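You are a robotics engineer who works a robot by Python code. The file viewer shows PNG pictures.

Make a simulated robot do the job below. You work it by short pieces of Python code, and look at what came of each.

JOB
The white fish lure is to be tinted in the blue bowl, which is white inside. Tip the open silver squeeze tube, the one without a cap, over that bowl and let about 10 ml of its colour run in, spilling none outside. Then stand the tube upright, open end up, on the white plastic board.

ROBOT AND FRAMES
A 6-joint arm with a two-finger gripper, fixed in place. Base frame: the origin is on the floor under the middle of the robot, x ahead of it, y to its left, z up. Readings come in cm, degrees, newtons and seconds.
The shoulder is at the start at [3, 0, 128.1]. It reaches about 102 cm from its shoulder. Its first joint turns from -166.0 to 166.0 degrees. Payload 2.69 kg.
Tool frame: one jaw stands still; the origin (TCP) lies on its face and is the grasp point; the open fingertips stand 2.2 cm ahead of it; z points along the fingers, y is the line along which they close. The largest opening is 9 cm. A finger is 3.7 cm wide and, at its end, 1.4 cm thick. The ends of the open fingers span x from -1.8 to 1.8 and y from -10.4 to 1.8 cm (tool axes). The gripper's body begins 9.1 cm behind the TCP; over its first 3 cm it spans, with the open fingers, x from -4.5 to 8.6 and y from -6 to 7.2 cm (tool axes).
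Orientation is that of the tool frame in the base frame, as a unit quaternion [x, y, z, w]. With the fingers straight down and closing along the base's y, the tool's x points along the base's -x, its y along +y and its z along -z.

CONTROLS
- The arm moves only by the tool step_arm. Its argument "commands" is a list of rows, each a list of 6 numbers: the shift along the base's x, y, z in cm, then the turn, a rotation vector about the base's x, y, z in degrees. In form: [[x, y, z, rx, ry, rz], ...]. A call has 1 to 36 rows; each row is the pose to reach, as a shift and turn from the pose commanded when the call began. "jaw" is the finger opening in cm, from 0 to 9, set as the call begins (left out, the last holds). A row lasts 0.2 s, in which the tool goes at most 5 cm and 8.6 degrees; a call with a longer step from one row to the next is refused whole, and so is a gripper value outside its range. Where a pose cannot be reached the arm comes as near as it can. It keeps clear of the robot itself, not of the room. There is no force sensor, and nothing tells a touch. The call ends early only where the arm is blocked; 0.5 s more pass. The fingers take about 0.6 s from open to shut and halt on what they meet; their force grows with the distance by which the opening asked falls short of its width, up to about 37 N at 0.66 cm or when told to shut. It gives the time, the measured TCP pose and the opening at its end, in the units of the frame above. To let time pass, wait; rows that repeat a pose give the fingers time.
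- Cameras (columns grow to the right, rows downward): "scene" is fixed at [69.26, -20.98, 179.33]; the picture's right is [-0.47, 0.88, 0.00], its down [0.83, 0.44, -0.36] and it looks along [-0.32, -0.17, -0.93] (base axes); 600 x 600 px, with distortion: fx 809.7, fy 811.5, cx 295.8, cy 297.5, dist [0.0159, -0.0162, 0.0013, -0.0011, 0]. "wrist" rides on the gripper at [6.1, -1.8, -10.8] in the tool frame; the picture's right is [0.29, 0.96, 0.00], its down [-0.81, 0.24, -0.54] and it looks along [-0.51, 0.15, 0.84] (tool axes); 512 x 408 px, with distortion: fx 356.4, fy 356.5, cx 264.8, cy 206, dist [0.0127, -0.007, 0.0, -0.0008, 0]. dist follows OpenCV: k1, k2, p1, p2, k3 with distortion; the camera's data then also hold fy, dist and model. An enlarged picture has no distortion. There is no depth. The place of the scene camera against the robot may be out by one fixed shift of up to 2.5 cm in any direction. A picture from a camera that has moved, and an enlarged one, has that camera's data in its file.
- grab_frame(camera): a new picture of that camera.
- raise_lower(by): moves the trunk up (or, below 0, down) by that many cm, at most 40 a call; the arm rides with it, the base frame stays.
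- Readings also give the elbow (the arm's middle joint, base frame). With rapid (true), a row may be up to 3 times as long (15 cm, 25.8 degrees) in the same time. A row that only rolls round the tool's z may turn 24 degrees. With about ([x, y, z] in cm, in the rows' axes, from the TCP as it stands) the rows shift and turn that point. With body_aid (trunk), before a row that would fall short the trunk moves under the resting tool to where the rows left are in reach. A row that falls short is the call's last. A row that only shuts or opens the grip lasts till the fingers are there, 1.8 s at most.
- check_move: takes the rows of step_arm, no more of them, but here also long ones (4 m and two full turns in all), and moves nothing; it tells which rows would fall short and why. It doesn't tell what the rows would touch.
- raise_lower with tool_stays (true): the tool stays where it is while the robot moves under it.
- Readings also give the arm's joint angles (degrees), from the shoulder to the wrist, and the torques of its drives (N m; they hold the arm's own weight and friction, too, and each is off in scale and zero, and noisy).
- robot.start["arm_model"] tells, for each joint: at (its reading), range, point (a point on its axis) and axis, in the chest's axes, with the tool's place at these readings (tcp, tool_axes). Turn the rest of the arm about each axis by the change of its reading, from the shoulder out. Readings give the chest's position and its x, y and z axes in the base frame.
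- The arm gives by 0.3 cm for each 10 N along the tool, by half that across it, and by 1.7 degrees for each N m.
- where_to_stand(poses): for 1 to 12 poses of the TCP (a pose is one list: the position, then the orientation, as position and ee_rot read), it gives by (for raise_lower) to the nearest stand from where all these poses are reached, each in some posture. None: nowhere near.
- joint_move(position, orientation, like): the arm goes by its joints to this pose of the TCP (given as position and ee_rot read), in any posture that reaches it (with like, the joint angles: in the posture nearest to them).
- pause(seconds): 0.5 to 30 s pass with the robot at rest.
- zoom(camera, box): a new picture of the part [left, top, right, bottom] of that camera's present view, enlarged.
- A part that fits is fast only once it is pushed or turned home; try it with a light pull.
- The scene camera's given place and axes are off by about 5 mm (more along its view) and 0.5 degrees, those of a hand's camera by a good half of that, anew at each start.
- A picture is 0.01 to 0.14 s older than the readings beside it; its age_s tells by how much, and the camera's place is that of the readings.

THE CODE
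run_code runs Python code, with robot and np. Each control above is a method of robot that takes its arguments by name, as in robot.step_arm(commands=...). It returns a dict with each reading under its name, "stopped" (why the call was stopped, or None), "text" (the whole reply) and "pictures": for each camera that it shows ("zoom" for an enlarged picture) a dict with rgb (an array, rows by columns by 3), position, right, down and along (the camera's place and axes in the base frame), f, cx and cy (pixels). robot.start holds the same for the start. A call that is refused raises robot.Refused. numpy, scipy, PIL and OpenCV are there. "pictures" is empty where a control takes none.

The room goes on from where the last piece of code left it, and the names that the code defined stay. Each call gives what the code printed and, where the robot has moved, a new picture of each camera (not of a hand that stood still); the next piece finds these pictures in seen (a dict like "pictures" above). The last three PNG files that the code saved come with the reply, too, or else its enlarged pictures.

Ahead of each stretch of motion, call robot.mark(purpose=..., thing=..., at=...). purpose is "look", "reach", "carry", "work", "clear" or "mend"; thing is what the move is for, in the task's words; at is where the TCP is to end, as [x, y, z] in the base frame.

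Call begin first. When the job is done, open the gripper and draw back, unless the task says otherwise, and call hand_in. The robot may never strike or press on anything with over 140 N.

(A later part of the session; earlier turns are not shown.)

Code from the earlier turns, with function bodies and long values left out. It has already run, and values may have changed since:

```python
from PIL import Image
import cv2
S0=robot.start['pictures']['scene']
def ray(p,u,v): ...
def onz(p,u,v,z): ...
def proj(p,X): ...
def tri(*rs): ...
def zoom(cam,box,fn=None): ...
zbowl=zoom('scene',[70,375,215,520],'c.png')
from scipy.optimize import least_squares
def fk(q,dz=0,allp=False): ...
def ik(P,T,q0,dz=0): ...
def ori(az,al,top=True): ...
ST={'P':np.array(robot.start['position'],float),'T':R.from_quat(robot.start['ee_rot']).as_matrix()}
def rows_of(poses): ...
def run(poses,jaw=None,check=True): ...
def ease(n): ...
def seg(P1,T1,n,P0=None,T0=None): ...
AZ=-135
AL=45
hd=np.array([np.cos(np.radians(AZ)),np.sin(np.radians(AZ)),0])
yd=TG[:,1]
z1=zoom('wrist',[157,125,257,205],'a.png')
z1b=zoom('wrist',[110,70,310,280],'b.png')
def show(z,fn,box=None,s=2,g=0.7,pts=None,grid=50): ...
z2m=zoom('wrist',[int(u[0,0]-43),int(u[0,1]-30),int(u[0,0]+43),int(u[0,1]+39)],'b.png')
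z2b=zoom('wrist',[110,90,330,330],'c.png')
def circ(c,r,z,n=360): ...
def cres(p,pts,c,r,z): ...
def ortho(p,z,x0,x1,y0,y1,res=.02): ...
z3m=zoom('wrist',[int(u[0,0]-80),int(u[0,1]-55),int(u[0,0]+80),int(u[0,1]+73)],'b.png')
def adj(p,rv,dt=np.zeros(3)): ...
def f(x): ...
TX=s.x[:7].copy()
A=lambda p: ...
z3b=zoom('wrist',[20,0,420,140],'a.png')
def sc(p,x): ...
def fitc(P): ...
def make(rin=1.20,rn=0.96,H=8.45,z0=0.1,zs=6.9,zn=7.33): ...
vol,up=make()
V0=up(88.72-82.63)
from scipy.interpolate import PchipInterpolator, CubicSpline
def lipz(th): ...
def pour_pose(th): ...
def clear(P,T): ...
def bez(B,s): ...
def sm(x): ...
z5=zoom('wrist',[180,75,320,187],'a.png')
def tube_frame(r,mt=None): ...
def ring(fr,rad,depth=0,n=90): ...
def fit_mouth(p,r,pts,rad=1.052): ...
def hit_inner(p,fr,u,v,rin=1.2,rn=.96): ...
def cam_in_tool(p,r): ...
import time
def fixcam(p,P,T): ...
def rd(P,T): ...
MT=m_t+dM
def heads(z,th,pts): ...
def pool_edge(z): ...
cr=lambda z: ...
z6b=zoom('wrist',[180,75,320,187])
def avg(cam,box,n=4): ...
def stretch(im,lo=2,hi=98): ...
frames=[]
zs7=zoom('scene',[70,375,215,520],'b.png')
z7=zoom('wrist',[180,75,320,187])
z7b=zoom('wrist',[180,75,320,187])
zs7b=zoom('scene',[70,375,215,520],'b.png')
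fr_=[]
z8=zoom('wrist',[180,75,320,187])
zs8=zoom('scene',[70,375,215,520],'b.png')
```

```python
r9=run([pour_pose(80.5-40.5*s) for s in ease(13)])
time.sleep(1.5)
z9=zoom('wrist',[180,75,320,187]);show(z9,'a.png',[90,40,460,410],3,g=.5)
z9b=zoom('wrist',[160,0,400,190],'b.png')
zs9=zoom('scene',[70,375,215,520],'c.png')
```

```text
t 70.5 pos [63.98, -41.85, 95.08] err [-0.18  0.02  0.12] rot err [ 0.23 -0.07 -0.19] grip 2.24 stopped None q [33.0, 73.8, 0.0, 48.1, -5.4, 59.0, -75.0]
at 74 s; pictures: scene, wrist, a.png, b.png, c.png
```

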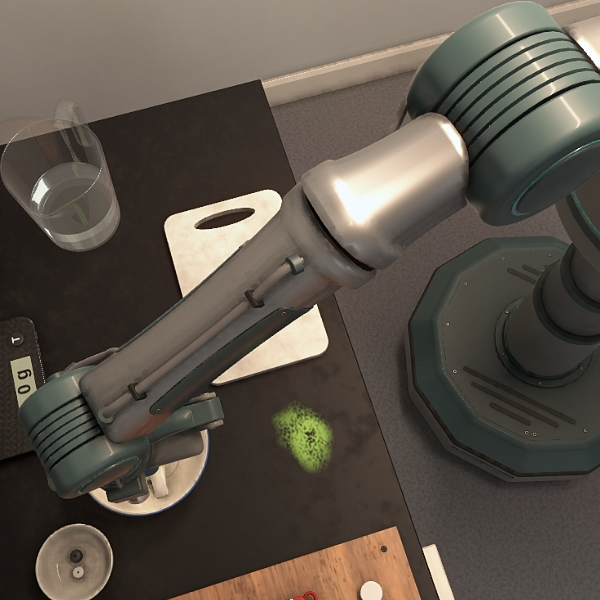

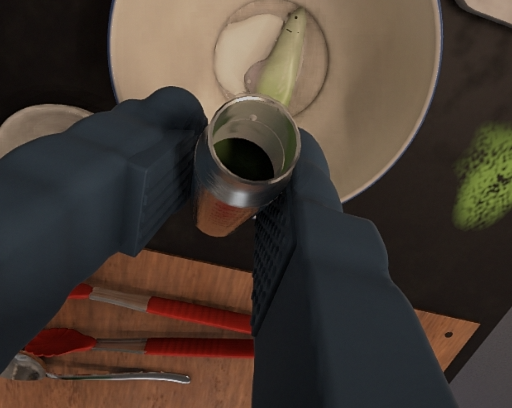

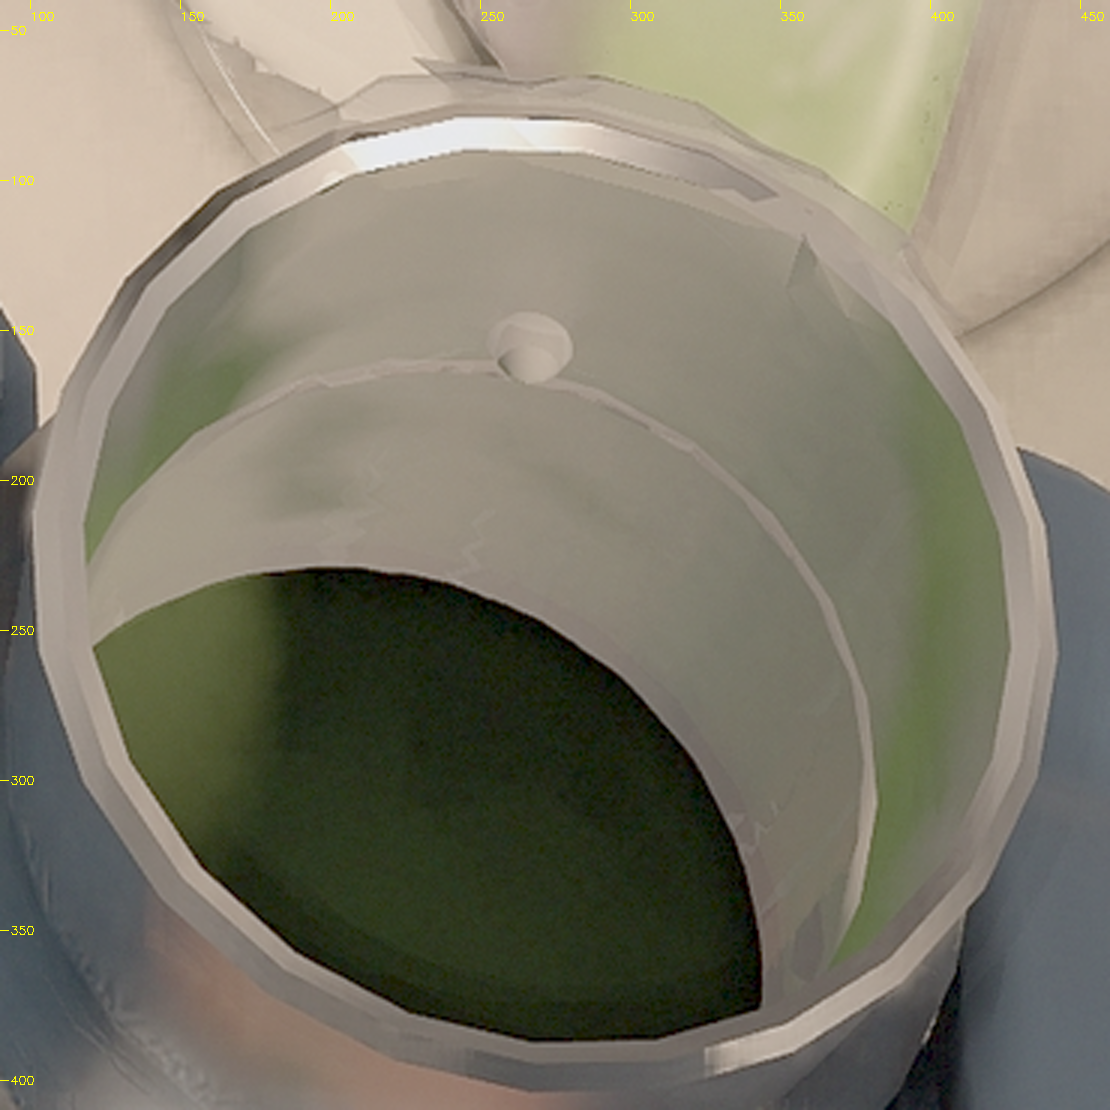

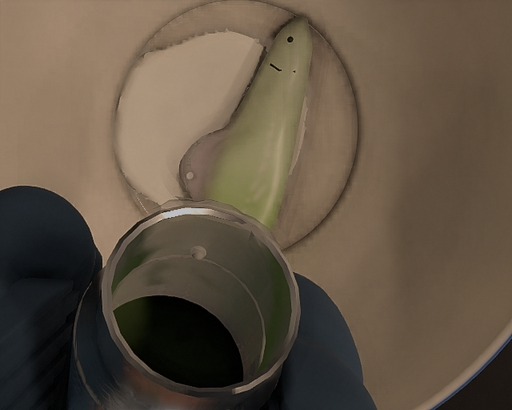

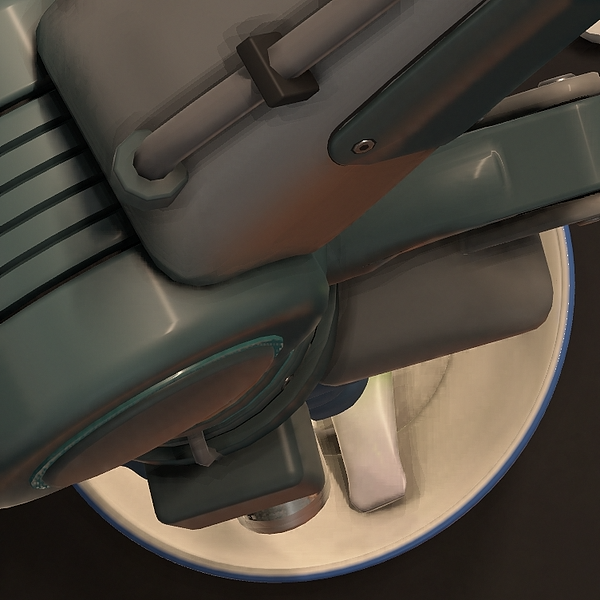

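```python
pts9=[(122,255),(150,238),(200,229),(240,234),(280,255),(310,282),(332,315),(343,350),(343,372)]
heads(z9,40,pts9)
P,T=pour_pose(40);p=fixcam(z9,P,T);fr=tube_frame(rd(P,T),MT)
for rin in (1.15,1.2,1.25):
    v2,u2=make(rin=rin)
    lip=fr[0]+.96*fr[2]
    hs=np.array([hit_inner(p,fr,u,v,rin=rin)[0][2]-lip[2] for u,v in pts9])
    # initial level with the same radius
    zl=np.interp(rin,[1.20,1.245,1.29],[88.75,88.62,88.5]) if rin>=1.2 else 88.88
    print(rin,hs.round(2),'left',round(v2(40,hs[1:7].mean()),1),'start',round(u2(zl-82.63),1))
zpd=zoom('wrist',[205,0,340,108]);show(zpd,'a.png',None,2,g=.8)
pud=[(128,75),(150,48),(190,37),(230,30),(262,40),(240,85),(222,128),(190,140),(178,170),(183,195),(150,197),(125,170),(115,130)]
PP=np.array([onz(A(z9b),u,v,83.5) for u,v in pud])[:,:2];print('puddle area',cv2.contourArea(PP.astype(np.float32)))
```

```text
(122, 255) depth 2.96 head -2.137 V 21.52
(150, 238) depth 2.88 head -2.197 V 21.17
(200, 229) depth 2.88 head -2.325 V 20.42
(240, 234) depth 2.87 head -2.352 V 20.26
(280, 255) depth 2.93 head -2.369 V 20.16
(310, 282) depth 2.97 head -2.3 V 20.56
(332, 315) depth 2.99 head -2.174 V 21.3
(343, 350) depth 3.04 head -2.044 V 22.07
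(343, 372) depth 3.15 head -2.028 V 22.17
1.15 [-1.94 -2.04 -2.19 -2.23 -2.25 -2.17 -2.04 -1.88 -1.84] left 19.7 start 25.6
1.2 [-2.14 -2.2  -2.32 -2.35 -2.37 -2.3  -2.17 -2.04 -2.03] left 20.6 start 27.3
1.25 [-2.33 -2.35 -2.45 -2.47 -2.49 -2.42 -2.31 -2.2  -2.21] left 21.6 start 28.9
puddle area 9.84653802568937
at 76 s; pictures: a.png
```

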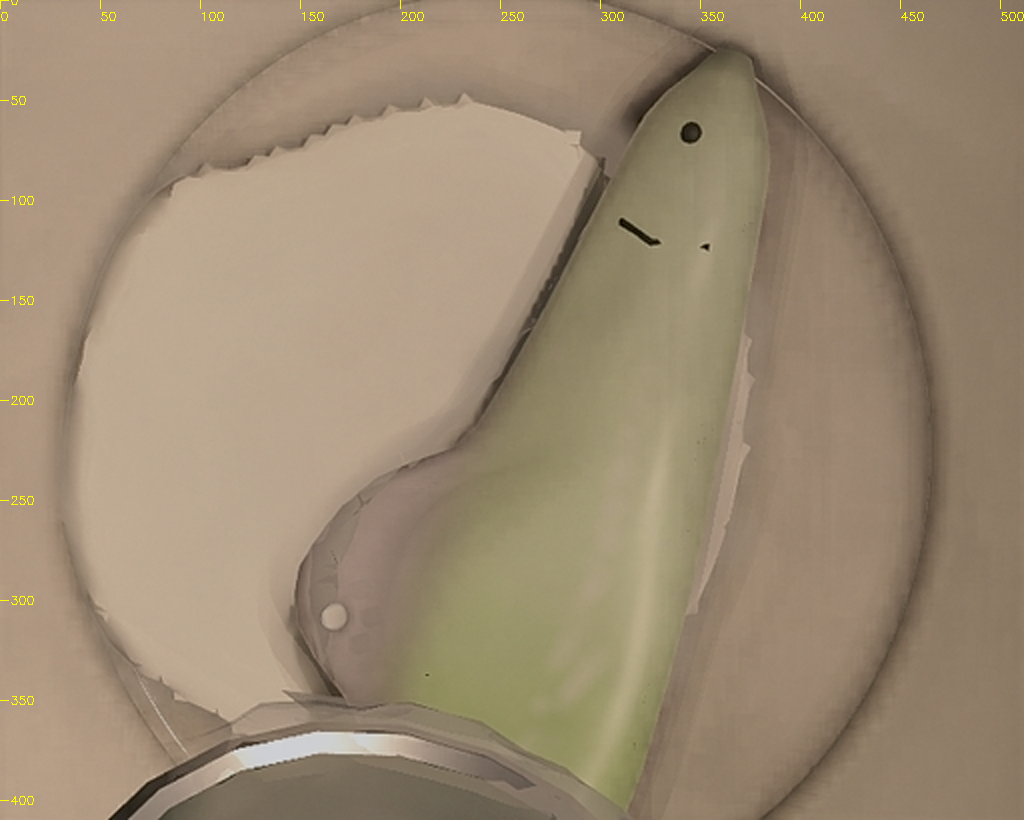

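```python
def on_depth(p,fr,u,v,d):
    m,a,f_,y=fr;O,D=ray(p,u,v);X=O+D*((m-a*d-O)@a)/(D@a);return X,(X-m)@f_,(X-m)@y
P,T=pour_pose(40);p=fixcam(z9,P,T);fr=tube_frame(rd(P,T),MT)
for d in (2.4,2.6,2.8,3.0,3.2,3.4,3.6):
    rr=[np.hypot(*on_depth(p,fr,u,v,d)[1:]) for u,v in pts9];print(d,np.round(rr,2),np.std(rr).round(3))
ch={75:(z6b,[(192,358),(230,368),(275,385)]),79.0:(z7,[(167,337),(210,344),(250,356),(285,372),(308,385)]),79.01:(z7b,[(160,327),(200,333),(250,348),(290,364),(320,382)]),80.5:(z8,[(158,324),(200,333),(250,344),(290,362),(325,379)])}
for th,(z,pts) in ch.items():
    P,T=pour_pose(th);p=fixcam(z,P,T);fr=tube_frame(rd(P,T),MT);lip=fr[0]+.96*fr[2]
    for d in (2.6,2.9,3.2):
        hs=np.array([on_depth(p,fr,u,v,d)[0][2]-lip[2] for u,v in pts]);print(th,d,hs.round(2),'V',round(vol(th,hs.mean()),1),'out',round(V0-vol(th,hs.mean()),1))
z9c=avg('wrist',[205,110,290,190],3)
im=z9c['rgb'];Image.fromarray(np.clip((im/70.)**.7*255,0,255).astype(np.uint8)).resize((1024,820),Image.BICUBIC).save('a.png')
show(z5,'b.png',[90,40,460,410],2,g=.5)
```

```text
2.4 [1.06 1.05 1.01 1.   0.97 0.97 0.99 1.01 1.02] 0.032
2.6 [1.11 1.11 1.09 1.08 1.05 1.05 1.06 1.07 1.06] 0.022
2.8 [1.16 1.17 1.17 1.17 1.14 1.13 1.13 1.13 1.11] 0.022
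3.0 [1.21 1.24 1.25 1.26 1.23 1.21 1.2  1.19 1.16] 0.03
3.2 [1.27 1.31 1.33 1.35 1.32 1.3  1.28 1.25 1.21] 0.04
3.4 [1.32 1.38 1.41 1.43 1.41 1.38 1.35 1.31 1.27] 0.05
3.6 [1.38 1.45 1.5  1.52 1.49 1.47 1.43 1.38 1.33] 0.061
75 2.6 [0.31 0.31 0.35] V 25.7 out 1.4
75 2.9 [0.14 0.14 0.18] V 23.3 out 3.9
75 3.2 [-0.03 -0.03  0.  ] V 20.7 out 6.5
79.0 2.6 [0.39 0.35 0.36 0.41 0.47] V 22.7 out 4.4
79.0 2.9 [0.24 0.2  0.2  0.26 0.31] V 20.0 out 7.1
79.0 3.2 [0.08 0.04 0.05 0.1  0.16] V 17.2 out 9.9
79.01 2.6 [0.33 0.29 0.3  0.34 0.42] V 21.6 out 5.5
79.01 2.9 [0.17 0.13 0.14 0.18 0.26] V 18.8 out 8.3
79.01 3.2 [ 0.01 -0.03 -0.02  0.02  0.1 ] V 16.0 out 11.1
80.5 2.6 [0.38 0.36 0.33 0.39 0.45] V 20.5 out 6.6
80.5 2.9 [0.23 0.21 0.18 0.24 0.3 ] V 17.7 out 9.4
80.5 3.2 [0.08 0.06 0.03 0.09 0.15] V 15.0 out 12.1
at 79 s; pictures: a.png, b.png
```

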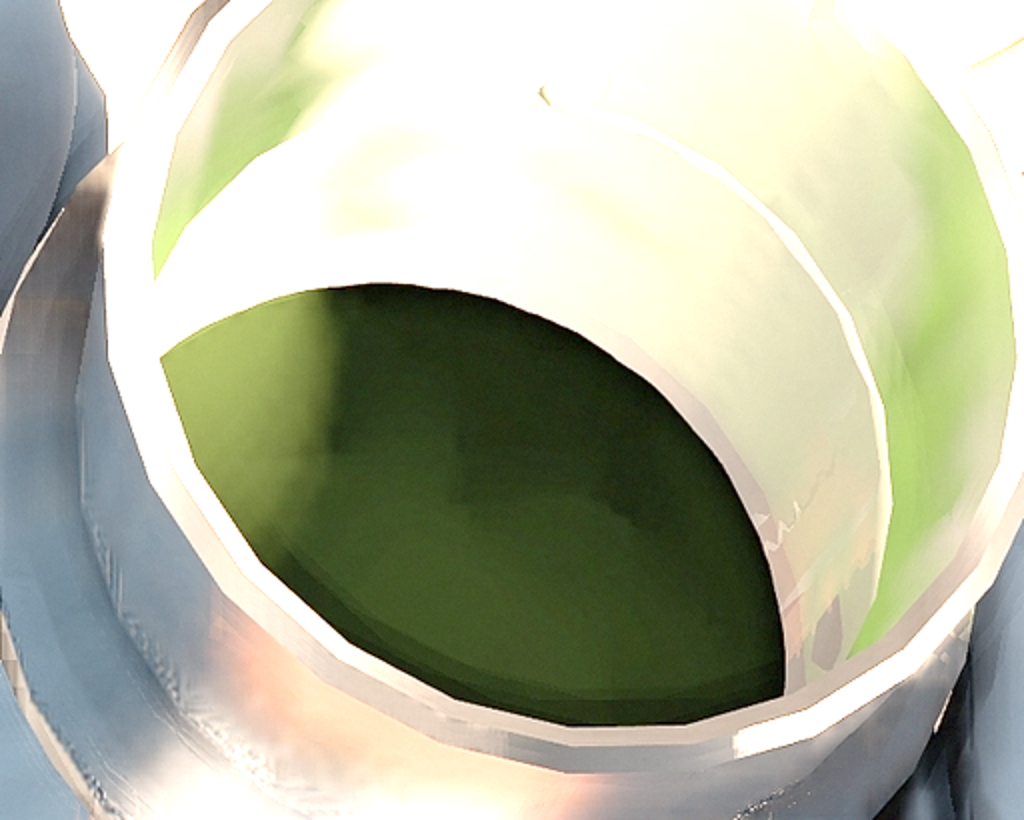

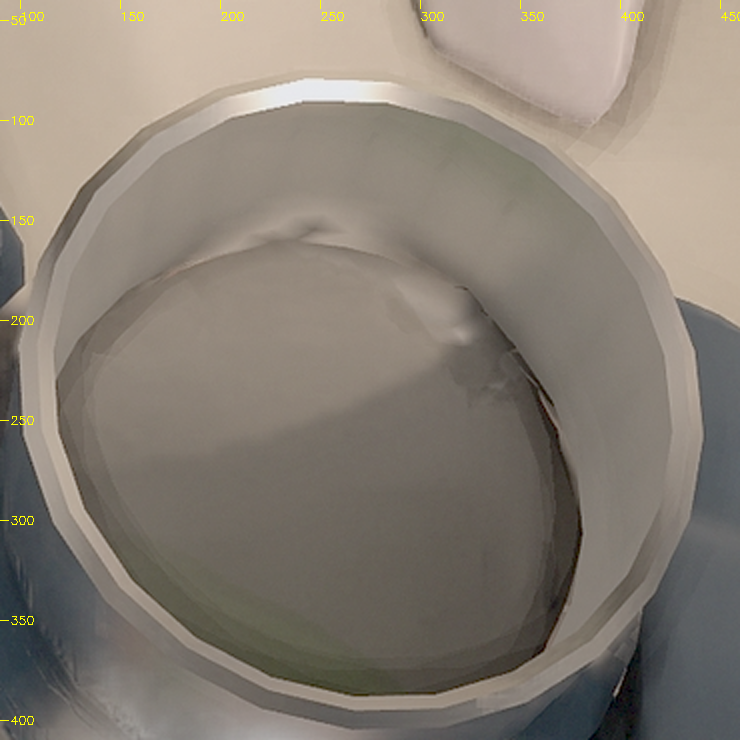

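```python
show(z3b,'a.png',[0,0,512,200],2,g=.7)
show(z1b,'b.png',[60,0,460,170],2,g=.7)
def edge_pts(z,cols,v0,v1):
    g=cv2.GaussianBlur(z['rgb'].astype(np.float32).mean(2),(0,0),.8);out=[]
    for u in cols:
        a,b=v0(u),v1(u);pr=g[a:b,u];d=np.diff(pr);i=np.argmin(d[1:-1])+1
        off=0.5*(d[i-1]-d[i+1])/(d[i-1]-2*d[i]+d[i+1]);out.append((u,a+i+.5+off))
    return out
e1=edge_pts(z1b,range(150,370,30),lambda u:int(60+(u-120)*.285-15),lambda u:int(60+(u-120)*.285+8))
e3=edge_pts(z3b,[90,120,150,180,320,350,380],lambda u:int(60+(u-70)*.28-15),lambda u:int(60+(u-70)*.28+8))
e2=edge_pts(z2b,range(90,320,30),lambda u:int(45+(u-70)*.27-15),lambda u:int(45+(u-70)*.27+8))
print(np.round(e1,1).tolist(),np.round(e3,1).tolist(),np.round(e2,1).tolist())
for z in (83.0,83.3,83.6,83.9,84.2):
    print(z,[np.round(np.mean([onz(A(p),u,v,z)@hd for u,v in e]),2) for p,e in ((z1b,e1),(z2b,e2),(z3b,e3))])
print('board corners',[(onz(S0,u,v,83.6)+[0,.35,0]).round(1) for u,v in [(163,217),(279,187),(331,351),(209,387)]])
```

```text
[[150.0, 69.2], [180.0, 77.5], [210.0, 86.0], [240.0, 94.4], [270.0, 102.8], [300.0, 111.3], [330.0, 119.7], [360.0, 128.1]] [[90.0, 59.7], [120.0, 68.8], [150.0, 77.7], [180.0, 86.8], [320.0, 128.8], [350.0, 137.8], [380.0, 146.8]] [[90.0, 48.6], [120.0, 56.8], [150.0, 65.0], [180.0, 73.2], [210.0, 81.3], [240.0, 89.4], [270.0, 97.5], [300.0, 105.7]]
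83.0 [np.float64(-6.75), np.float64(-6.77), np.float64(-6.66)]
83.3 [np.float64(-6.88), np.float64(-6.88), np.float64(-6.84)]
83.6 [np.float64(-7.02), np.float64(-7.0), np.float64(-7.02)]
83.9 [np.float64(-7.16), np.float64(-7.12), np.float64(-7.2)]
84.2 [np.float64(-7.3), np.float64(-7.24), np.float64(-7.38)]
board corners [array([ 34.7, -58.6,  83.6]), array([ 23.7, -47.2,  83.6]), array([ 40.8, -30.7,  83.6]), array([ 51.8, -41.8,  83.6])]
at 79 s; pictures: a.png, b.png
```

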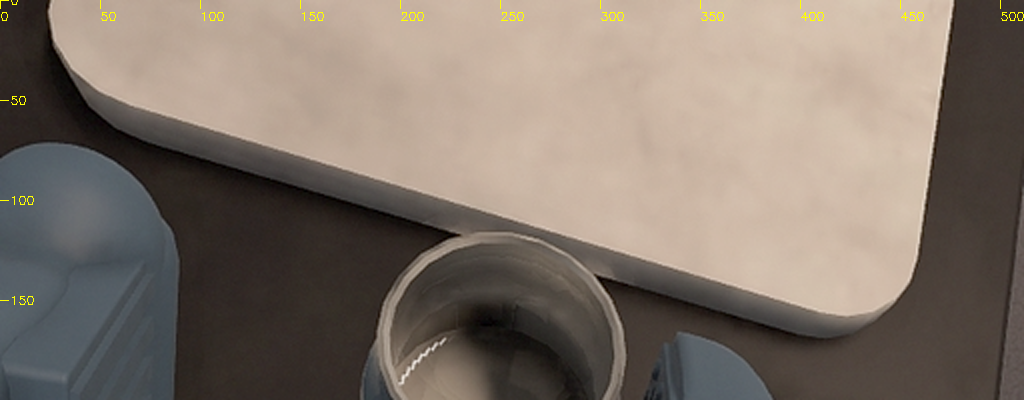

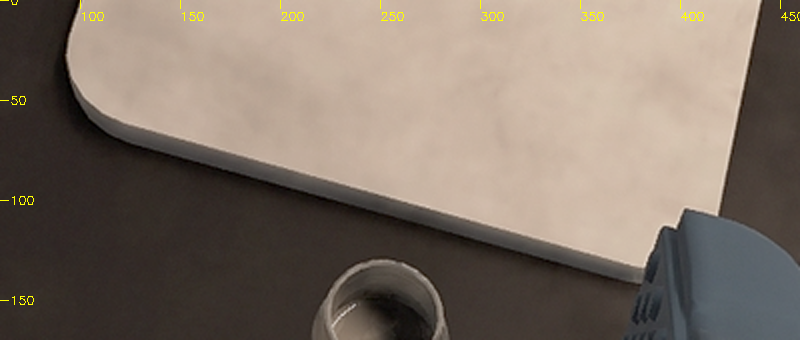

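```python
for (p,ut,ub) in ((z3b,(180,86.8),(176,103)),(z3b,(350,137.8),(347,152)),(z1b,(240,94.4),(238,104))):
    t0=onz(A(p),*ut,83.6)@hd
    zs_=np.arange(82,83.6,.01);zb_=zs_[np.argmin([abs(onz(A(p),*ub,z)@hd-t0) for z in zs_])];print('thickness',round(83.6-zb_,2))
PL=np.r_[38.8,-43.6,0]+1.28*yd;PL[2]=86.4+1.0+1.5
P0=ST['P'].copy()
B=[P0,P0+[0,0,2.5],P0+[-4,0,3],P0+[-18,-.5,2],PL+[0,0,7],PL]
N=26
poses=[(bez(B,s),ori(AZ,AL+40*(1-sm(k/N/.55)))) for k,s in zip(range(1,N+1),ease(N))]
print([round(float(clear(*p)),1) for p in poses]);print(robot.check_move(commands=rows_of(poses))['text'])
robot.mark(purpose='carry',thing='tube onto the white plastic board',at=[float(PL[0]),float(PL[1]),87.4])
r10=run(poses)
z10=zoom('wrist',[180,75,320,187]);show(z10,'a.png',[90,40,460,410],2,g=.5)
zs10=avg('scene',[100,405,200,505],2);Image.fromarray(stretch(zs10['rgb'],3,99.8)).resize((1200,1200),Image.BICUBIC).save('b.png')
zs10b=zoom('scene',[20,350,270,600],'c.png')
```

```text
thickness 1.15
thickness 1.05
thickness 1.13
[2.9, 3.0, 3.2, 3.4, 3.8, 4.2, 4.8, 5.4, 5.4, 5.0, 4.2, 3.7, 3.5, 4.2, 5.8, 7.3, 7.8, 8.4, 8.3, 8.1, 7.8, 7.6, 7.3, 7.1, 6.9, 6.9]
every row is in reach
t 87.2 pos [37.85, -42.62, 88.95] err [-0.04  0.07  0.05] rot err [ 0.19  0.27 -0.06] grip 2.24 stopped None q [33.4, 67.7, 0.0, 92.2, -61.3, 52.0, -25.4]
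at 89 s; pictures: scene, wrist, a.png, b.png, c.png
```

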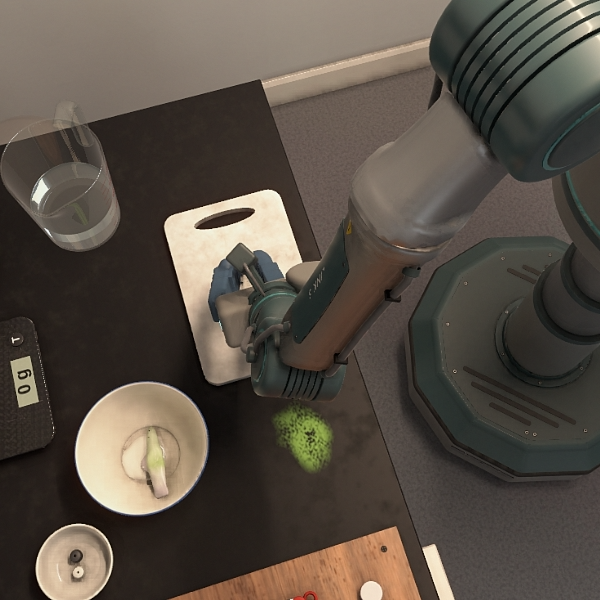

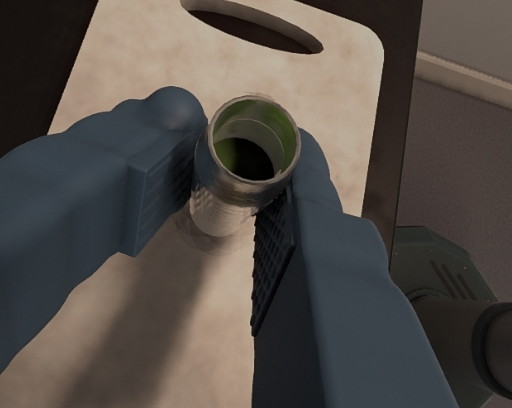

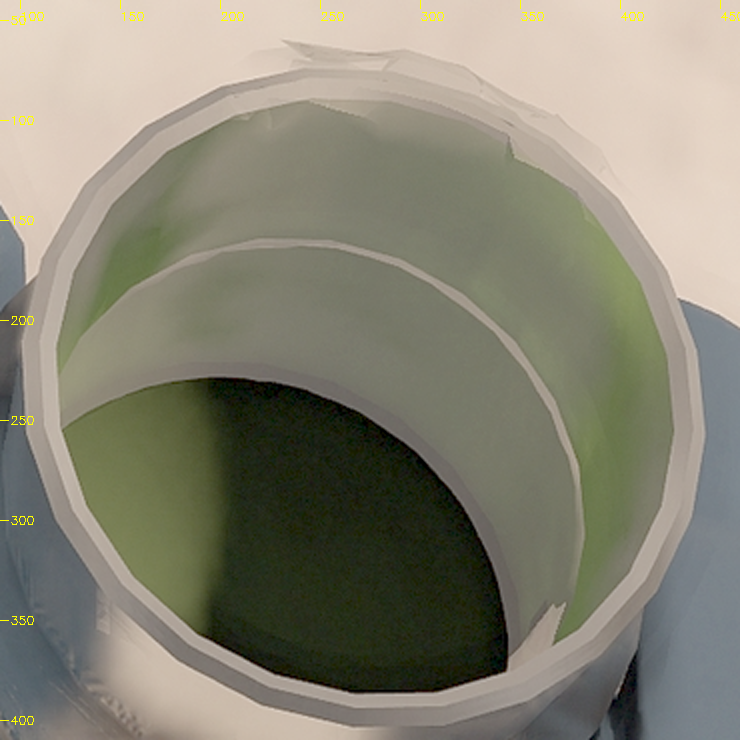

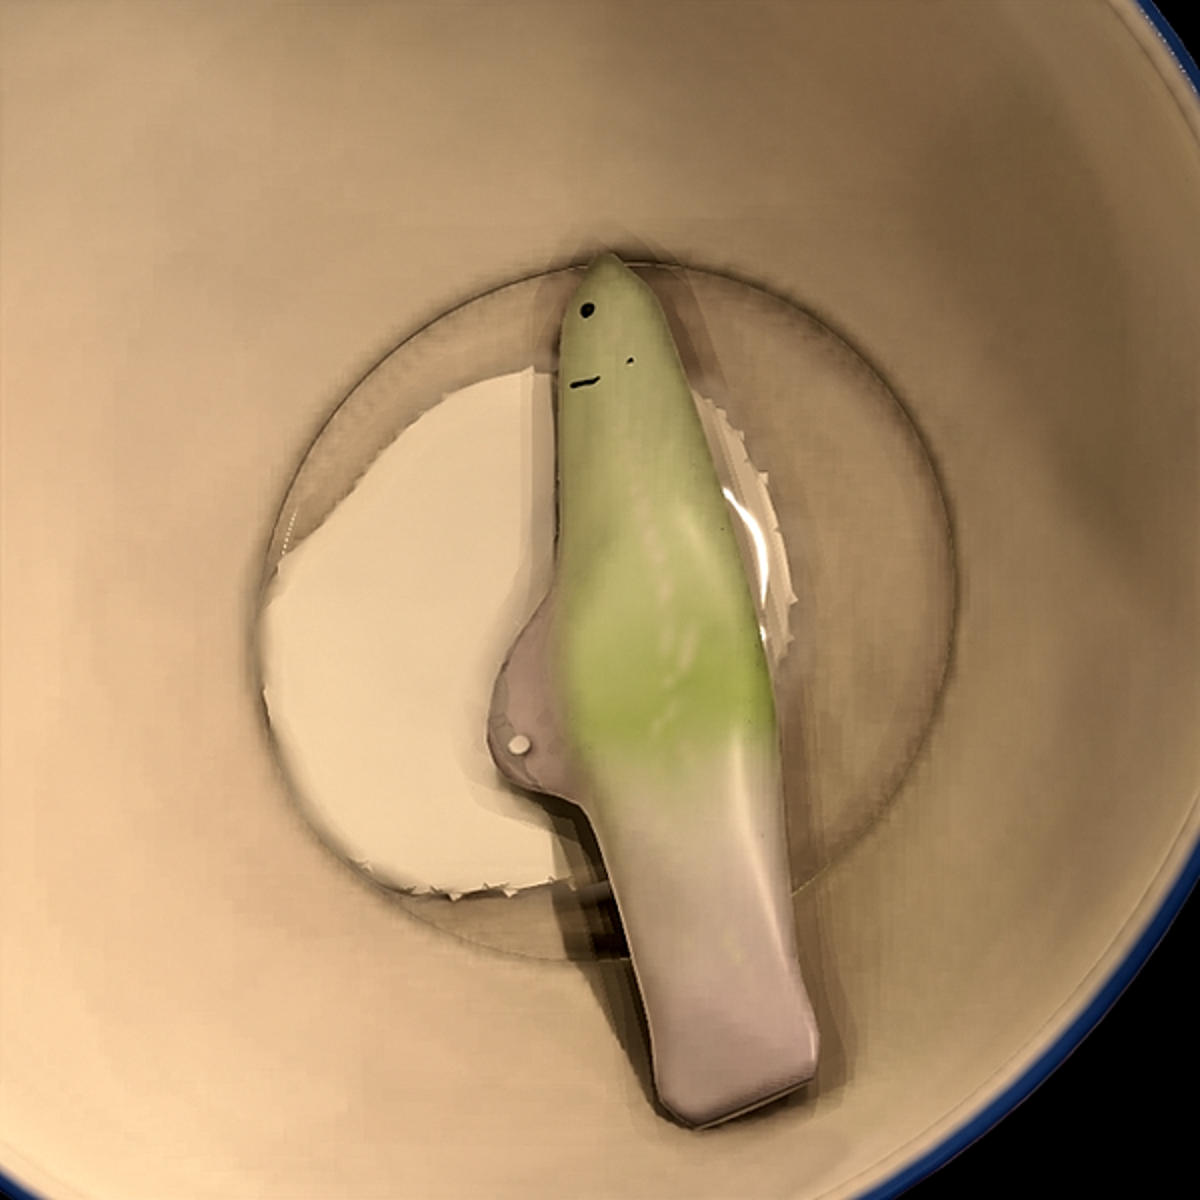

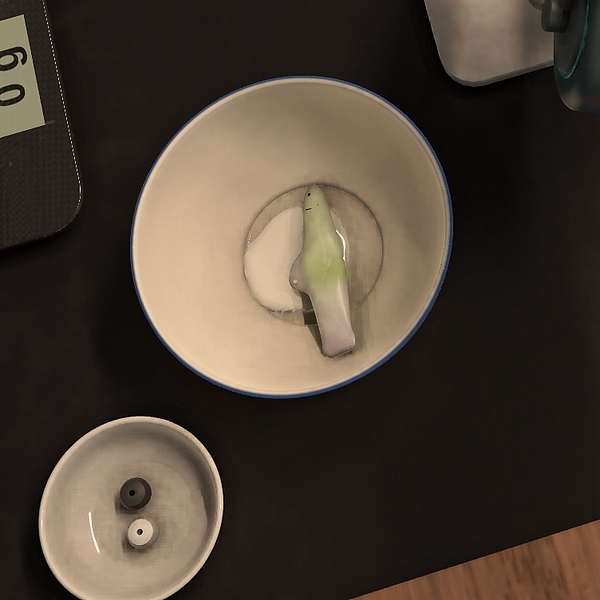

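```python
P,T=pour_pose(40);pw=fixcam(zpd,P,T)
zs10=avg('scene',[100,405,200,505],4)
ps=dict(zs10);ps['position']=np.array(zs10['position'])+[0,.35,0]
ringw=[(33,230),(60,122),(110,55),(466,220),(440,110),(400,60),(450,325),(400,392),(55,320)]
rings=[(253/2,640/2),(320/2,432/2),(460/2,302/2),(720/2,272/2),(880/2,385/2),(957/2,580/2),(900/2,785/2),(600/2,960/2),(440/2,928/2),(290/2,790/2)]
for z in (83.0,83.3,83.6,84):
    a=fitc(np.array([onz(pw,u,v,z) for u,v in ringw]));b=fitc(np.array([onz(ps,u,v,z) for u,v in rings]));print(z,a,b)
ZR=83.4
a=fitc(np.array([onz(pw,u,v,ZR) for u,v in ringw]));b=fitc(np.array([onz(ps,u,v,ZR) for u,v in rings]))
ps['position']=ps['position']+np.r_[a[0]-b[0],0]
for n,w_,s_ in [('eye',(345,66),(587/2,310/2)),('dot',(352,123),(630/2,361/2)),('gill1',(310,111),(572/2,385/2)),('gill2',(329,121),(598/2,379/2)),('drop',(167,308),(519/2,745/2)),('corner',(288,66),(533/2,368/2))]:
    X,e=tri(ray(pw,*w_),ray(ps,*s_));print(n,X.round(2),round(e[0],3))
cc=a[0]
def orth(p,z):
    q=dict(p);q['rgb']=np.asarray(p['rgb'],np.float32);return ortho(q,z,cc[0]-4,cc[0]+4,cc[1]-4,cc[1]+4,.008)
Image.fromarray(stretch(orth(pw,ZR),3,99.5)).save('a.png');Image.fromarray(stretch(orth(ps,ZR),1,99.5)).save('b.png')
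pb=dict(zbowl);pb['position']=ps['position'];Image.fromarray(stretch(orth(pb,ZR),1,99.5)).save('c.png')
print(pw['position'],cc)
pud=np.array([(533,368),(440,400),(370,460),(330,520),(275,580),(258,650),(270,740),(310,820),(370,875),(440,895),(520,888),(610,872),(700,810),(760,730),(790,640),(795,590),(770,480),(735,420),(695,388),(620,365)])/2
print('area',cv2.contourArea(np.array([onz(ps,u,v,ZR) for u,v in pud])[:,:2].astype(np.float32)))
```

```text
83.0 (array([ 61.95373452, -44.22903434]), np.float64(3.463299527889853)) (array([ 62.11756875, -43.84096203]), np.float64(3.445040804547649))
83.3 (array([ 61.9517313, -44.2618848]), np.float64(3.418619989681549)) (array([ 62.13981239, -43.76867626]), np.float64(3.4343119325304254))
83.6 (array([ 61.94972808, -44.29473527]), np.float64(3.3739404514730174)) (array([ 62.16205602, -43.69639048]), np.float64(3.4235830605136073))
84 (array([ 61.94705711, -44.33853589]), np.float64(3.314367733863159)) (array([ 62.1917142 , -43.60000945]), np.float64(3.4092778978262688))
eye [ 59.59 -45.86  83.83] 0.028
dot [ 59.85 -45.15  84.11] 0.025
gill1 [ 60.31 -45.57  83.96] 0.032
gill2 [ 60.15 -45.33  84.12] 0.02
drop [ 63.54 -44.15  84.1 ] 0.007
corner [ 60.28 -46.23  83.08] 0.039
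[ 61.7984562  -46.77541248 106.25426582] [ 61.95106356 -44.27283496]
area 20.802802227350185
at 91 s; pictures: a.png, b.png, c.png
```

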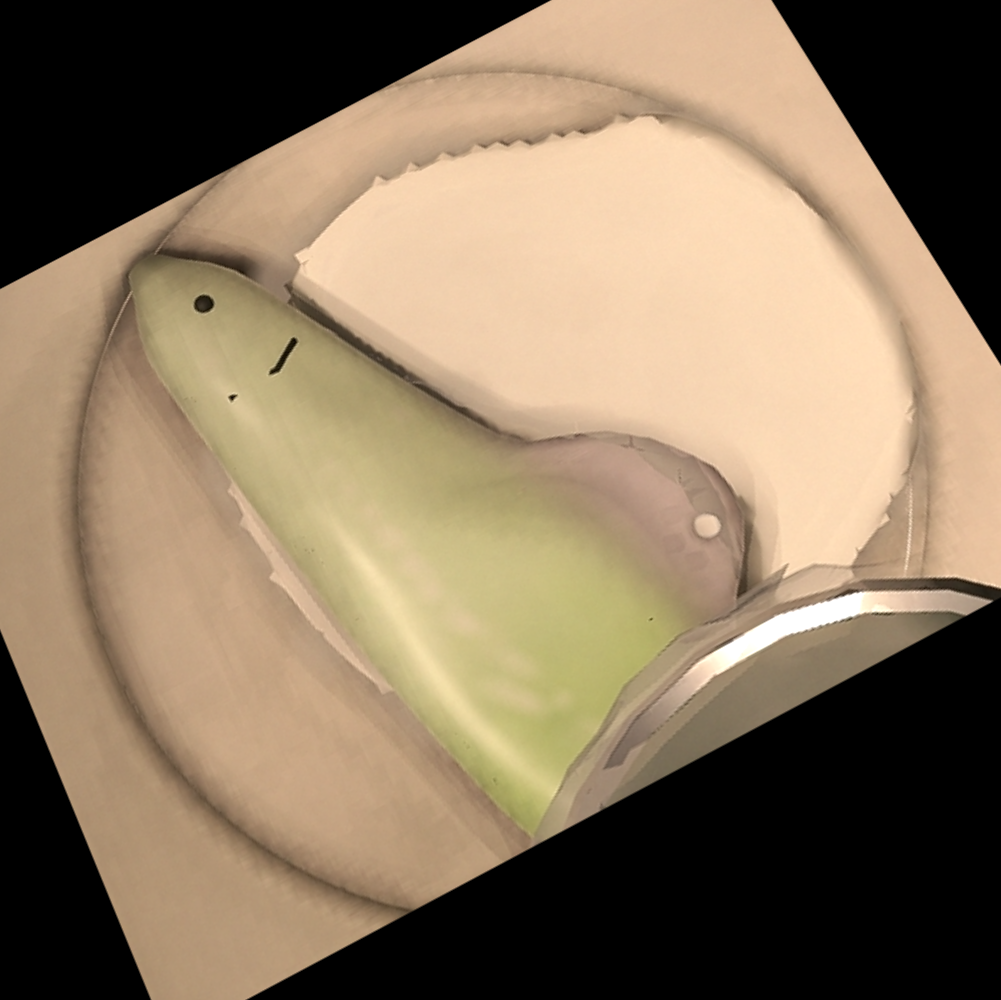

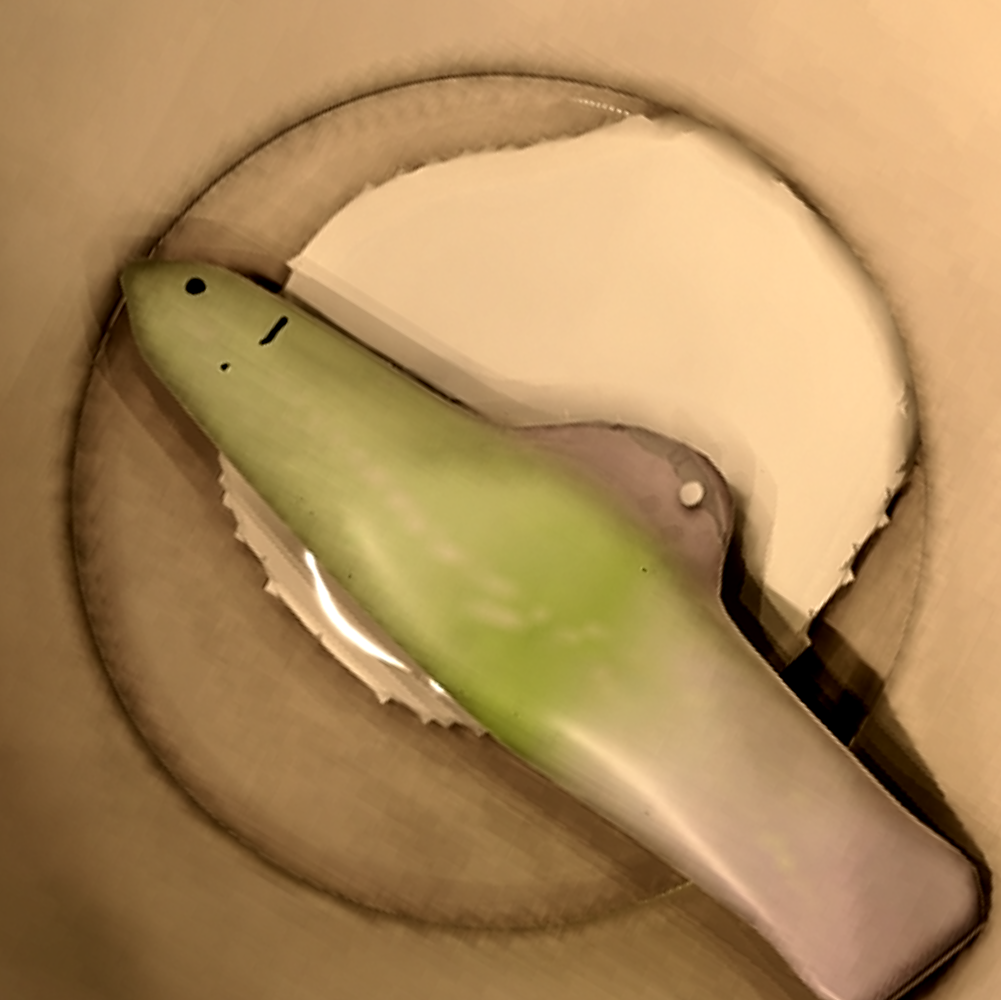

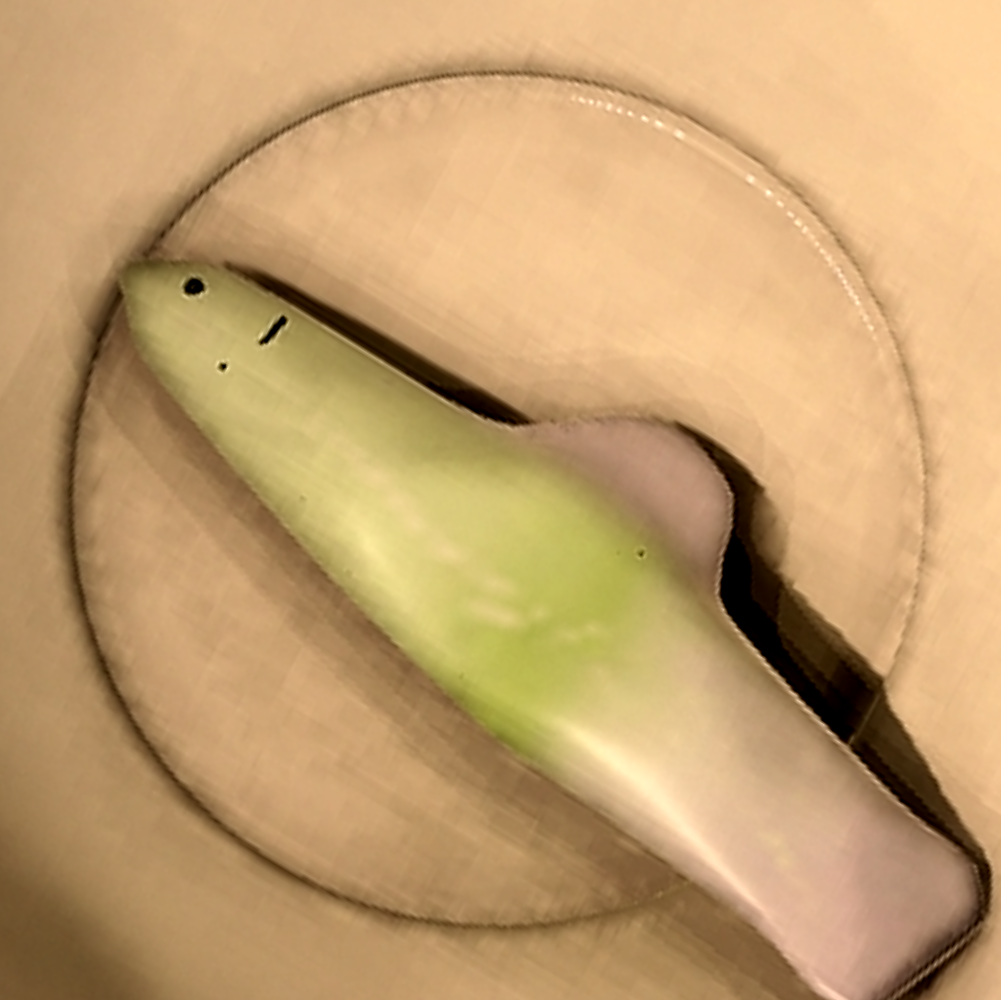

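```python
sh=[(z3m,[(226,160),(245,190),(255,225),(256,255),(251,280)]),(z1,[(243,120),(254,140),(258,165),(256,192)]),(z2m,[(207,135),(222,175),(238,215),(246,250),(244,282)])]
for p,pts in sh:
    Q=np.array([onz(A(p),u,v,88.72)[:2] for u,v in pts])-TX[:2]
    s_=least_squares(lambda d:np.linalg.norm(Q-d,axis=1)-.96,[1,-.7]);print(s_.x.round(2),(s_.x/2.35).round(3),s_.fun.round(2))
Wn=seen['wrist']
print('tube shadow dir',onz(Wn,185,262,83.65)-onz(Wn,125,380,83.65),onz(Wn,185,262,83.65))
ob=orth(ps,ZR);oc=orth(pb,ZR)
def loc(im):
    g=np.log(im.mean(2)+3);return np.clip((g-np.percentile(g,2))/(np.percentile(g,99)-np.percentile(g,2)),0,1)**1.5*255
Image.fromarray(np.hstack([loc(ob[380:800,620:960]),loc(oc[380:800,620:960])]).astype(np.uint8)).resize((1360,840),Image.BICUBIC).save('a.png')
Image.fromarray(np.vstack([loc(ob[230:460,200:620]),loc(oc[230:460,200:620])]).astype(np.uint8)).resize((1050,1150),Image.BICUBIC).save('b.png')
```

```text
[ 0.62 -0.71] [ 0.263 -0.303] [ 0.02 -0.01 -0.02 -0.    0.02]
[ 0.57 -0.73] [ 0.244 -0.312] [ 0.03 -0.01 -0.04  0.03]
[ 0.88 -0.6 ] [ 0.374 -0.256] [ 0.11 -0.07 -0.08  0.    0.08]
tube shadow dir [-4.6375654  -2.96175895  0.        ] [ 41.22587642 -42.16136483  83.65      ]
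at 91 s; pictures: a.png, b.png
```

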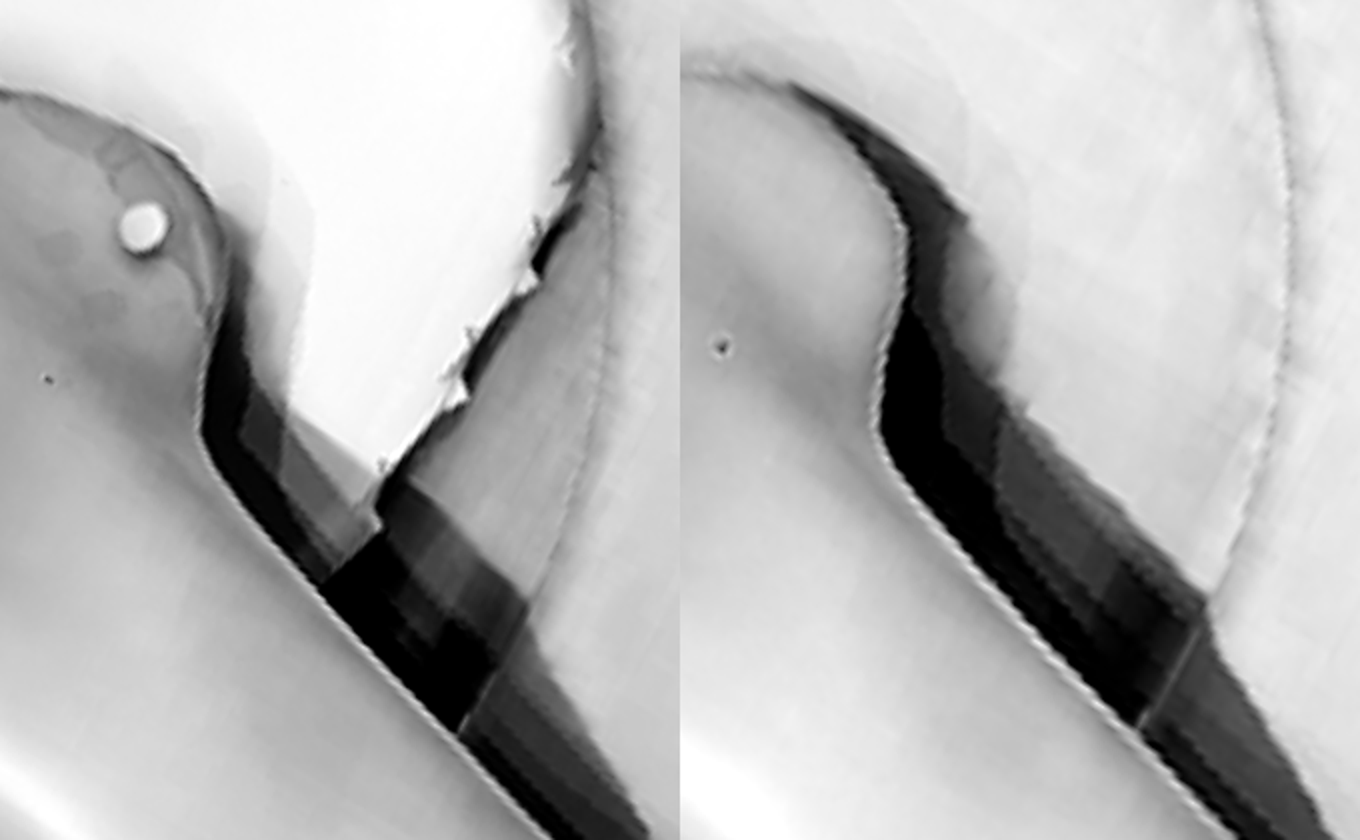

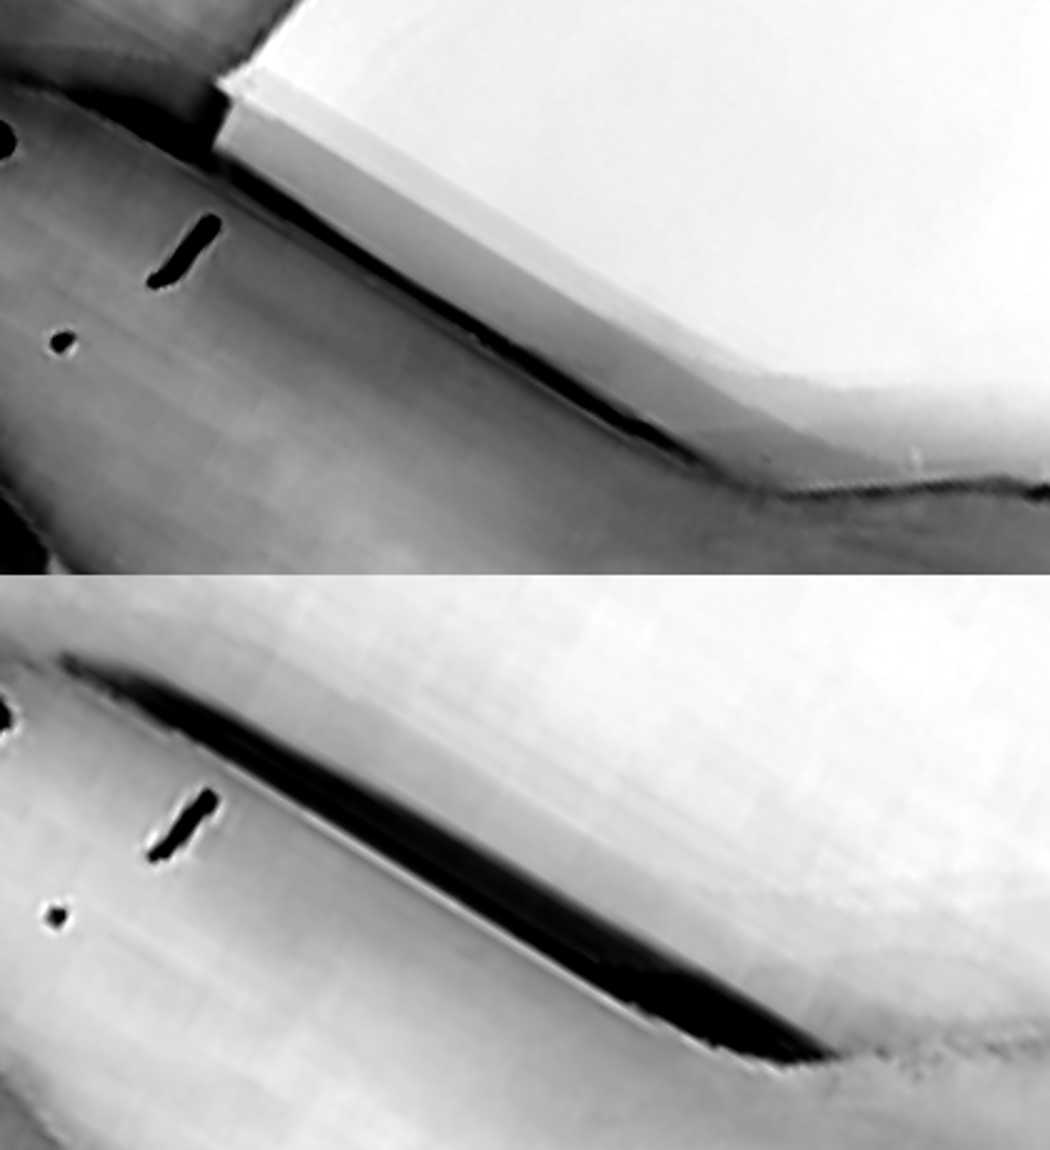

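```python
N=36
kk=np.arange(1,N+1)
ths=PchipInterpolator([0,5,8,22,28,32,36],[0,0,3,58,75,80,82])(kk)
off0=ST['P']-pour_pose(0)[0]
Bo=[off0,off0*[1,1,0]+[0,0,1.5],off0*[.6,.6,0]+[0,0,3],np.array([-3,0,1.]),np.zeros(3)]
ss=np.r_[ease(23),np.ones(13)]
poses=[(pour_pose(t)[0]+bez(Bo,s_),pour_pose(t)[1]) for t,s_ in zip(ths,ss)]
cl=[round(float(clear(*p)),1) for p in poses];print(cl);print(np.round([p[0] for p in poses[::3]],1))
txt=robot.check_move(commands=rows_of(poses))['text'];print(txt)
assert min(cl)>1.4 and 'every row' in txt
robot.mark(purpose='mend',thing='top up the colour in the blue bowl to 10 ml',at=[float(v) for v in poses[-1][0]])
r11=run(poses)
fr_=[]
for i in range(6):
    fr_.append(zoom('wrist',[170,0,350,190]));time.sleep(.45)
Image.fromarray(np.vstack([np.hstack([f_['rgb'] for f_ in fr_[i:i+3]]) for i in (0,3)])).save('a.png')
z11=zoom('wrist',[180,75,320,187]);show(z11,'c.png',[90,40,460,410],2,g=.5)
zs11=zoom('scene',[70,375,215,520],'b.png')
```

```text
[6.9, 7.1, 7.4, 7.7, 8.1, 8.5, 9.0, 8.7, 8.3, 7.0, 5.3, 3.7, 2.9, 3.0, 4.0, 4.3, 4.5, 4.3, 3.5, 2.8, 2.3, 1.9, 1.8, 1.7, 1.6, 1.7, 1.7, 1.8, 1.8, 1.8, 1.9, 1.9, 1.9, 1.9, 1.9, 1.9]
[[ 37.9 -42.7  89. ]
 [ 38.2 -42.7  91. ]
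 [ 40.3 -42.7  94. ]
 [ 45.5 -42.6  96. ]
 [ 52.8 -42.4  96.4]
 [ 59.4 -42.   95.9]
 [ 63.2 -41.6  95.3]
 [ 64.6 -41.4  94.3]
 [ 64.8 -41.2  93.7]
 [ 64.9 -41.2  93.5]
 [ 64.9 -41.2  93.5]
 [ 64.9 -41.2  93.7]]
every row is in reach
t 101.6 pos [64.8, -41.18, 93.72] err [-0.06 -0.01  0.01] rot err [0.15 0.07 0.07] grip 2.24 stopped None q [44.9, 77.4, 0.0, 50.6, 43.9, 60.5, -115.3]
at 107 s; pictures: scene, wrist, a.png, c.png, b.png
```

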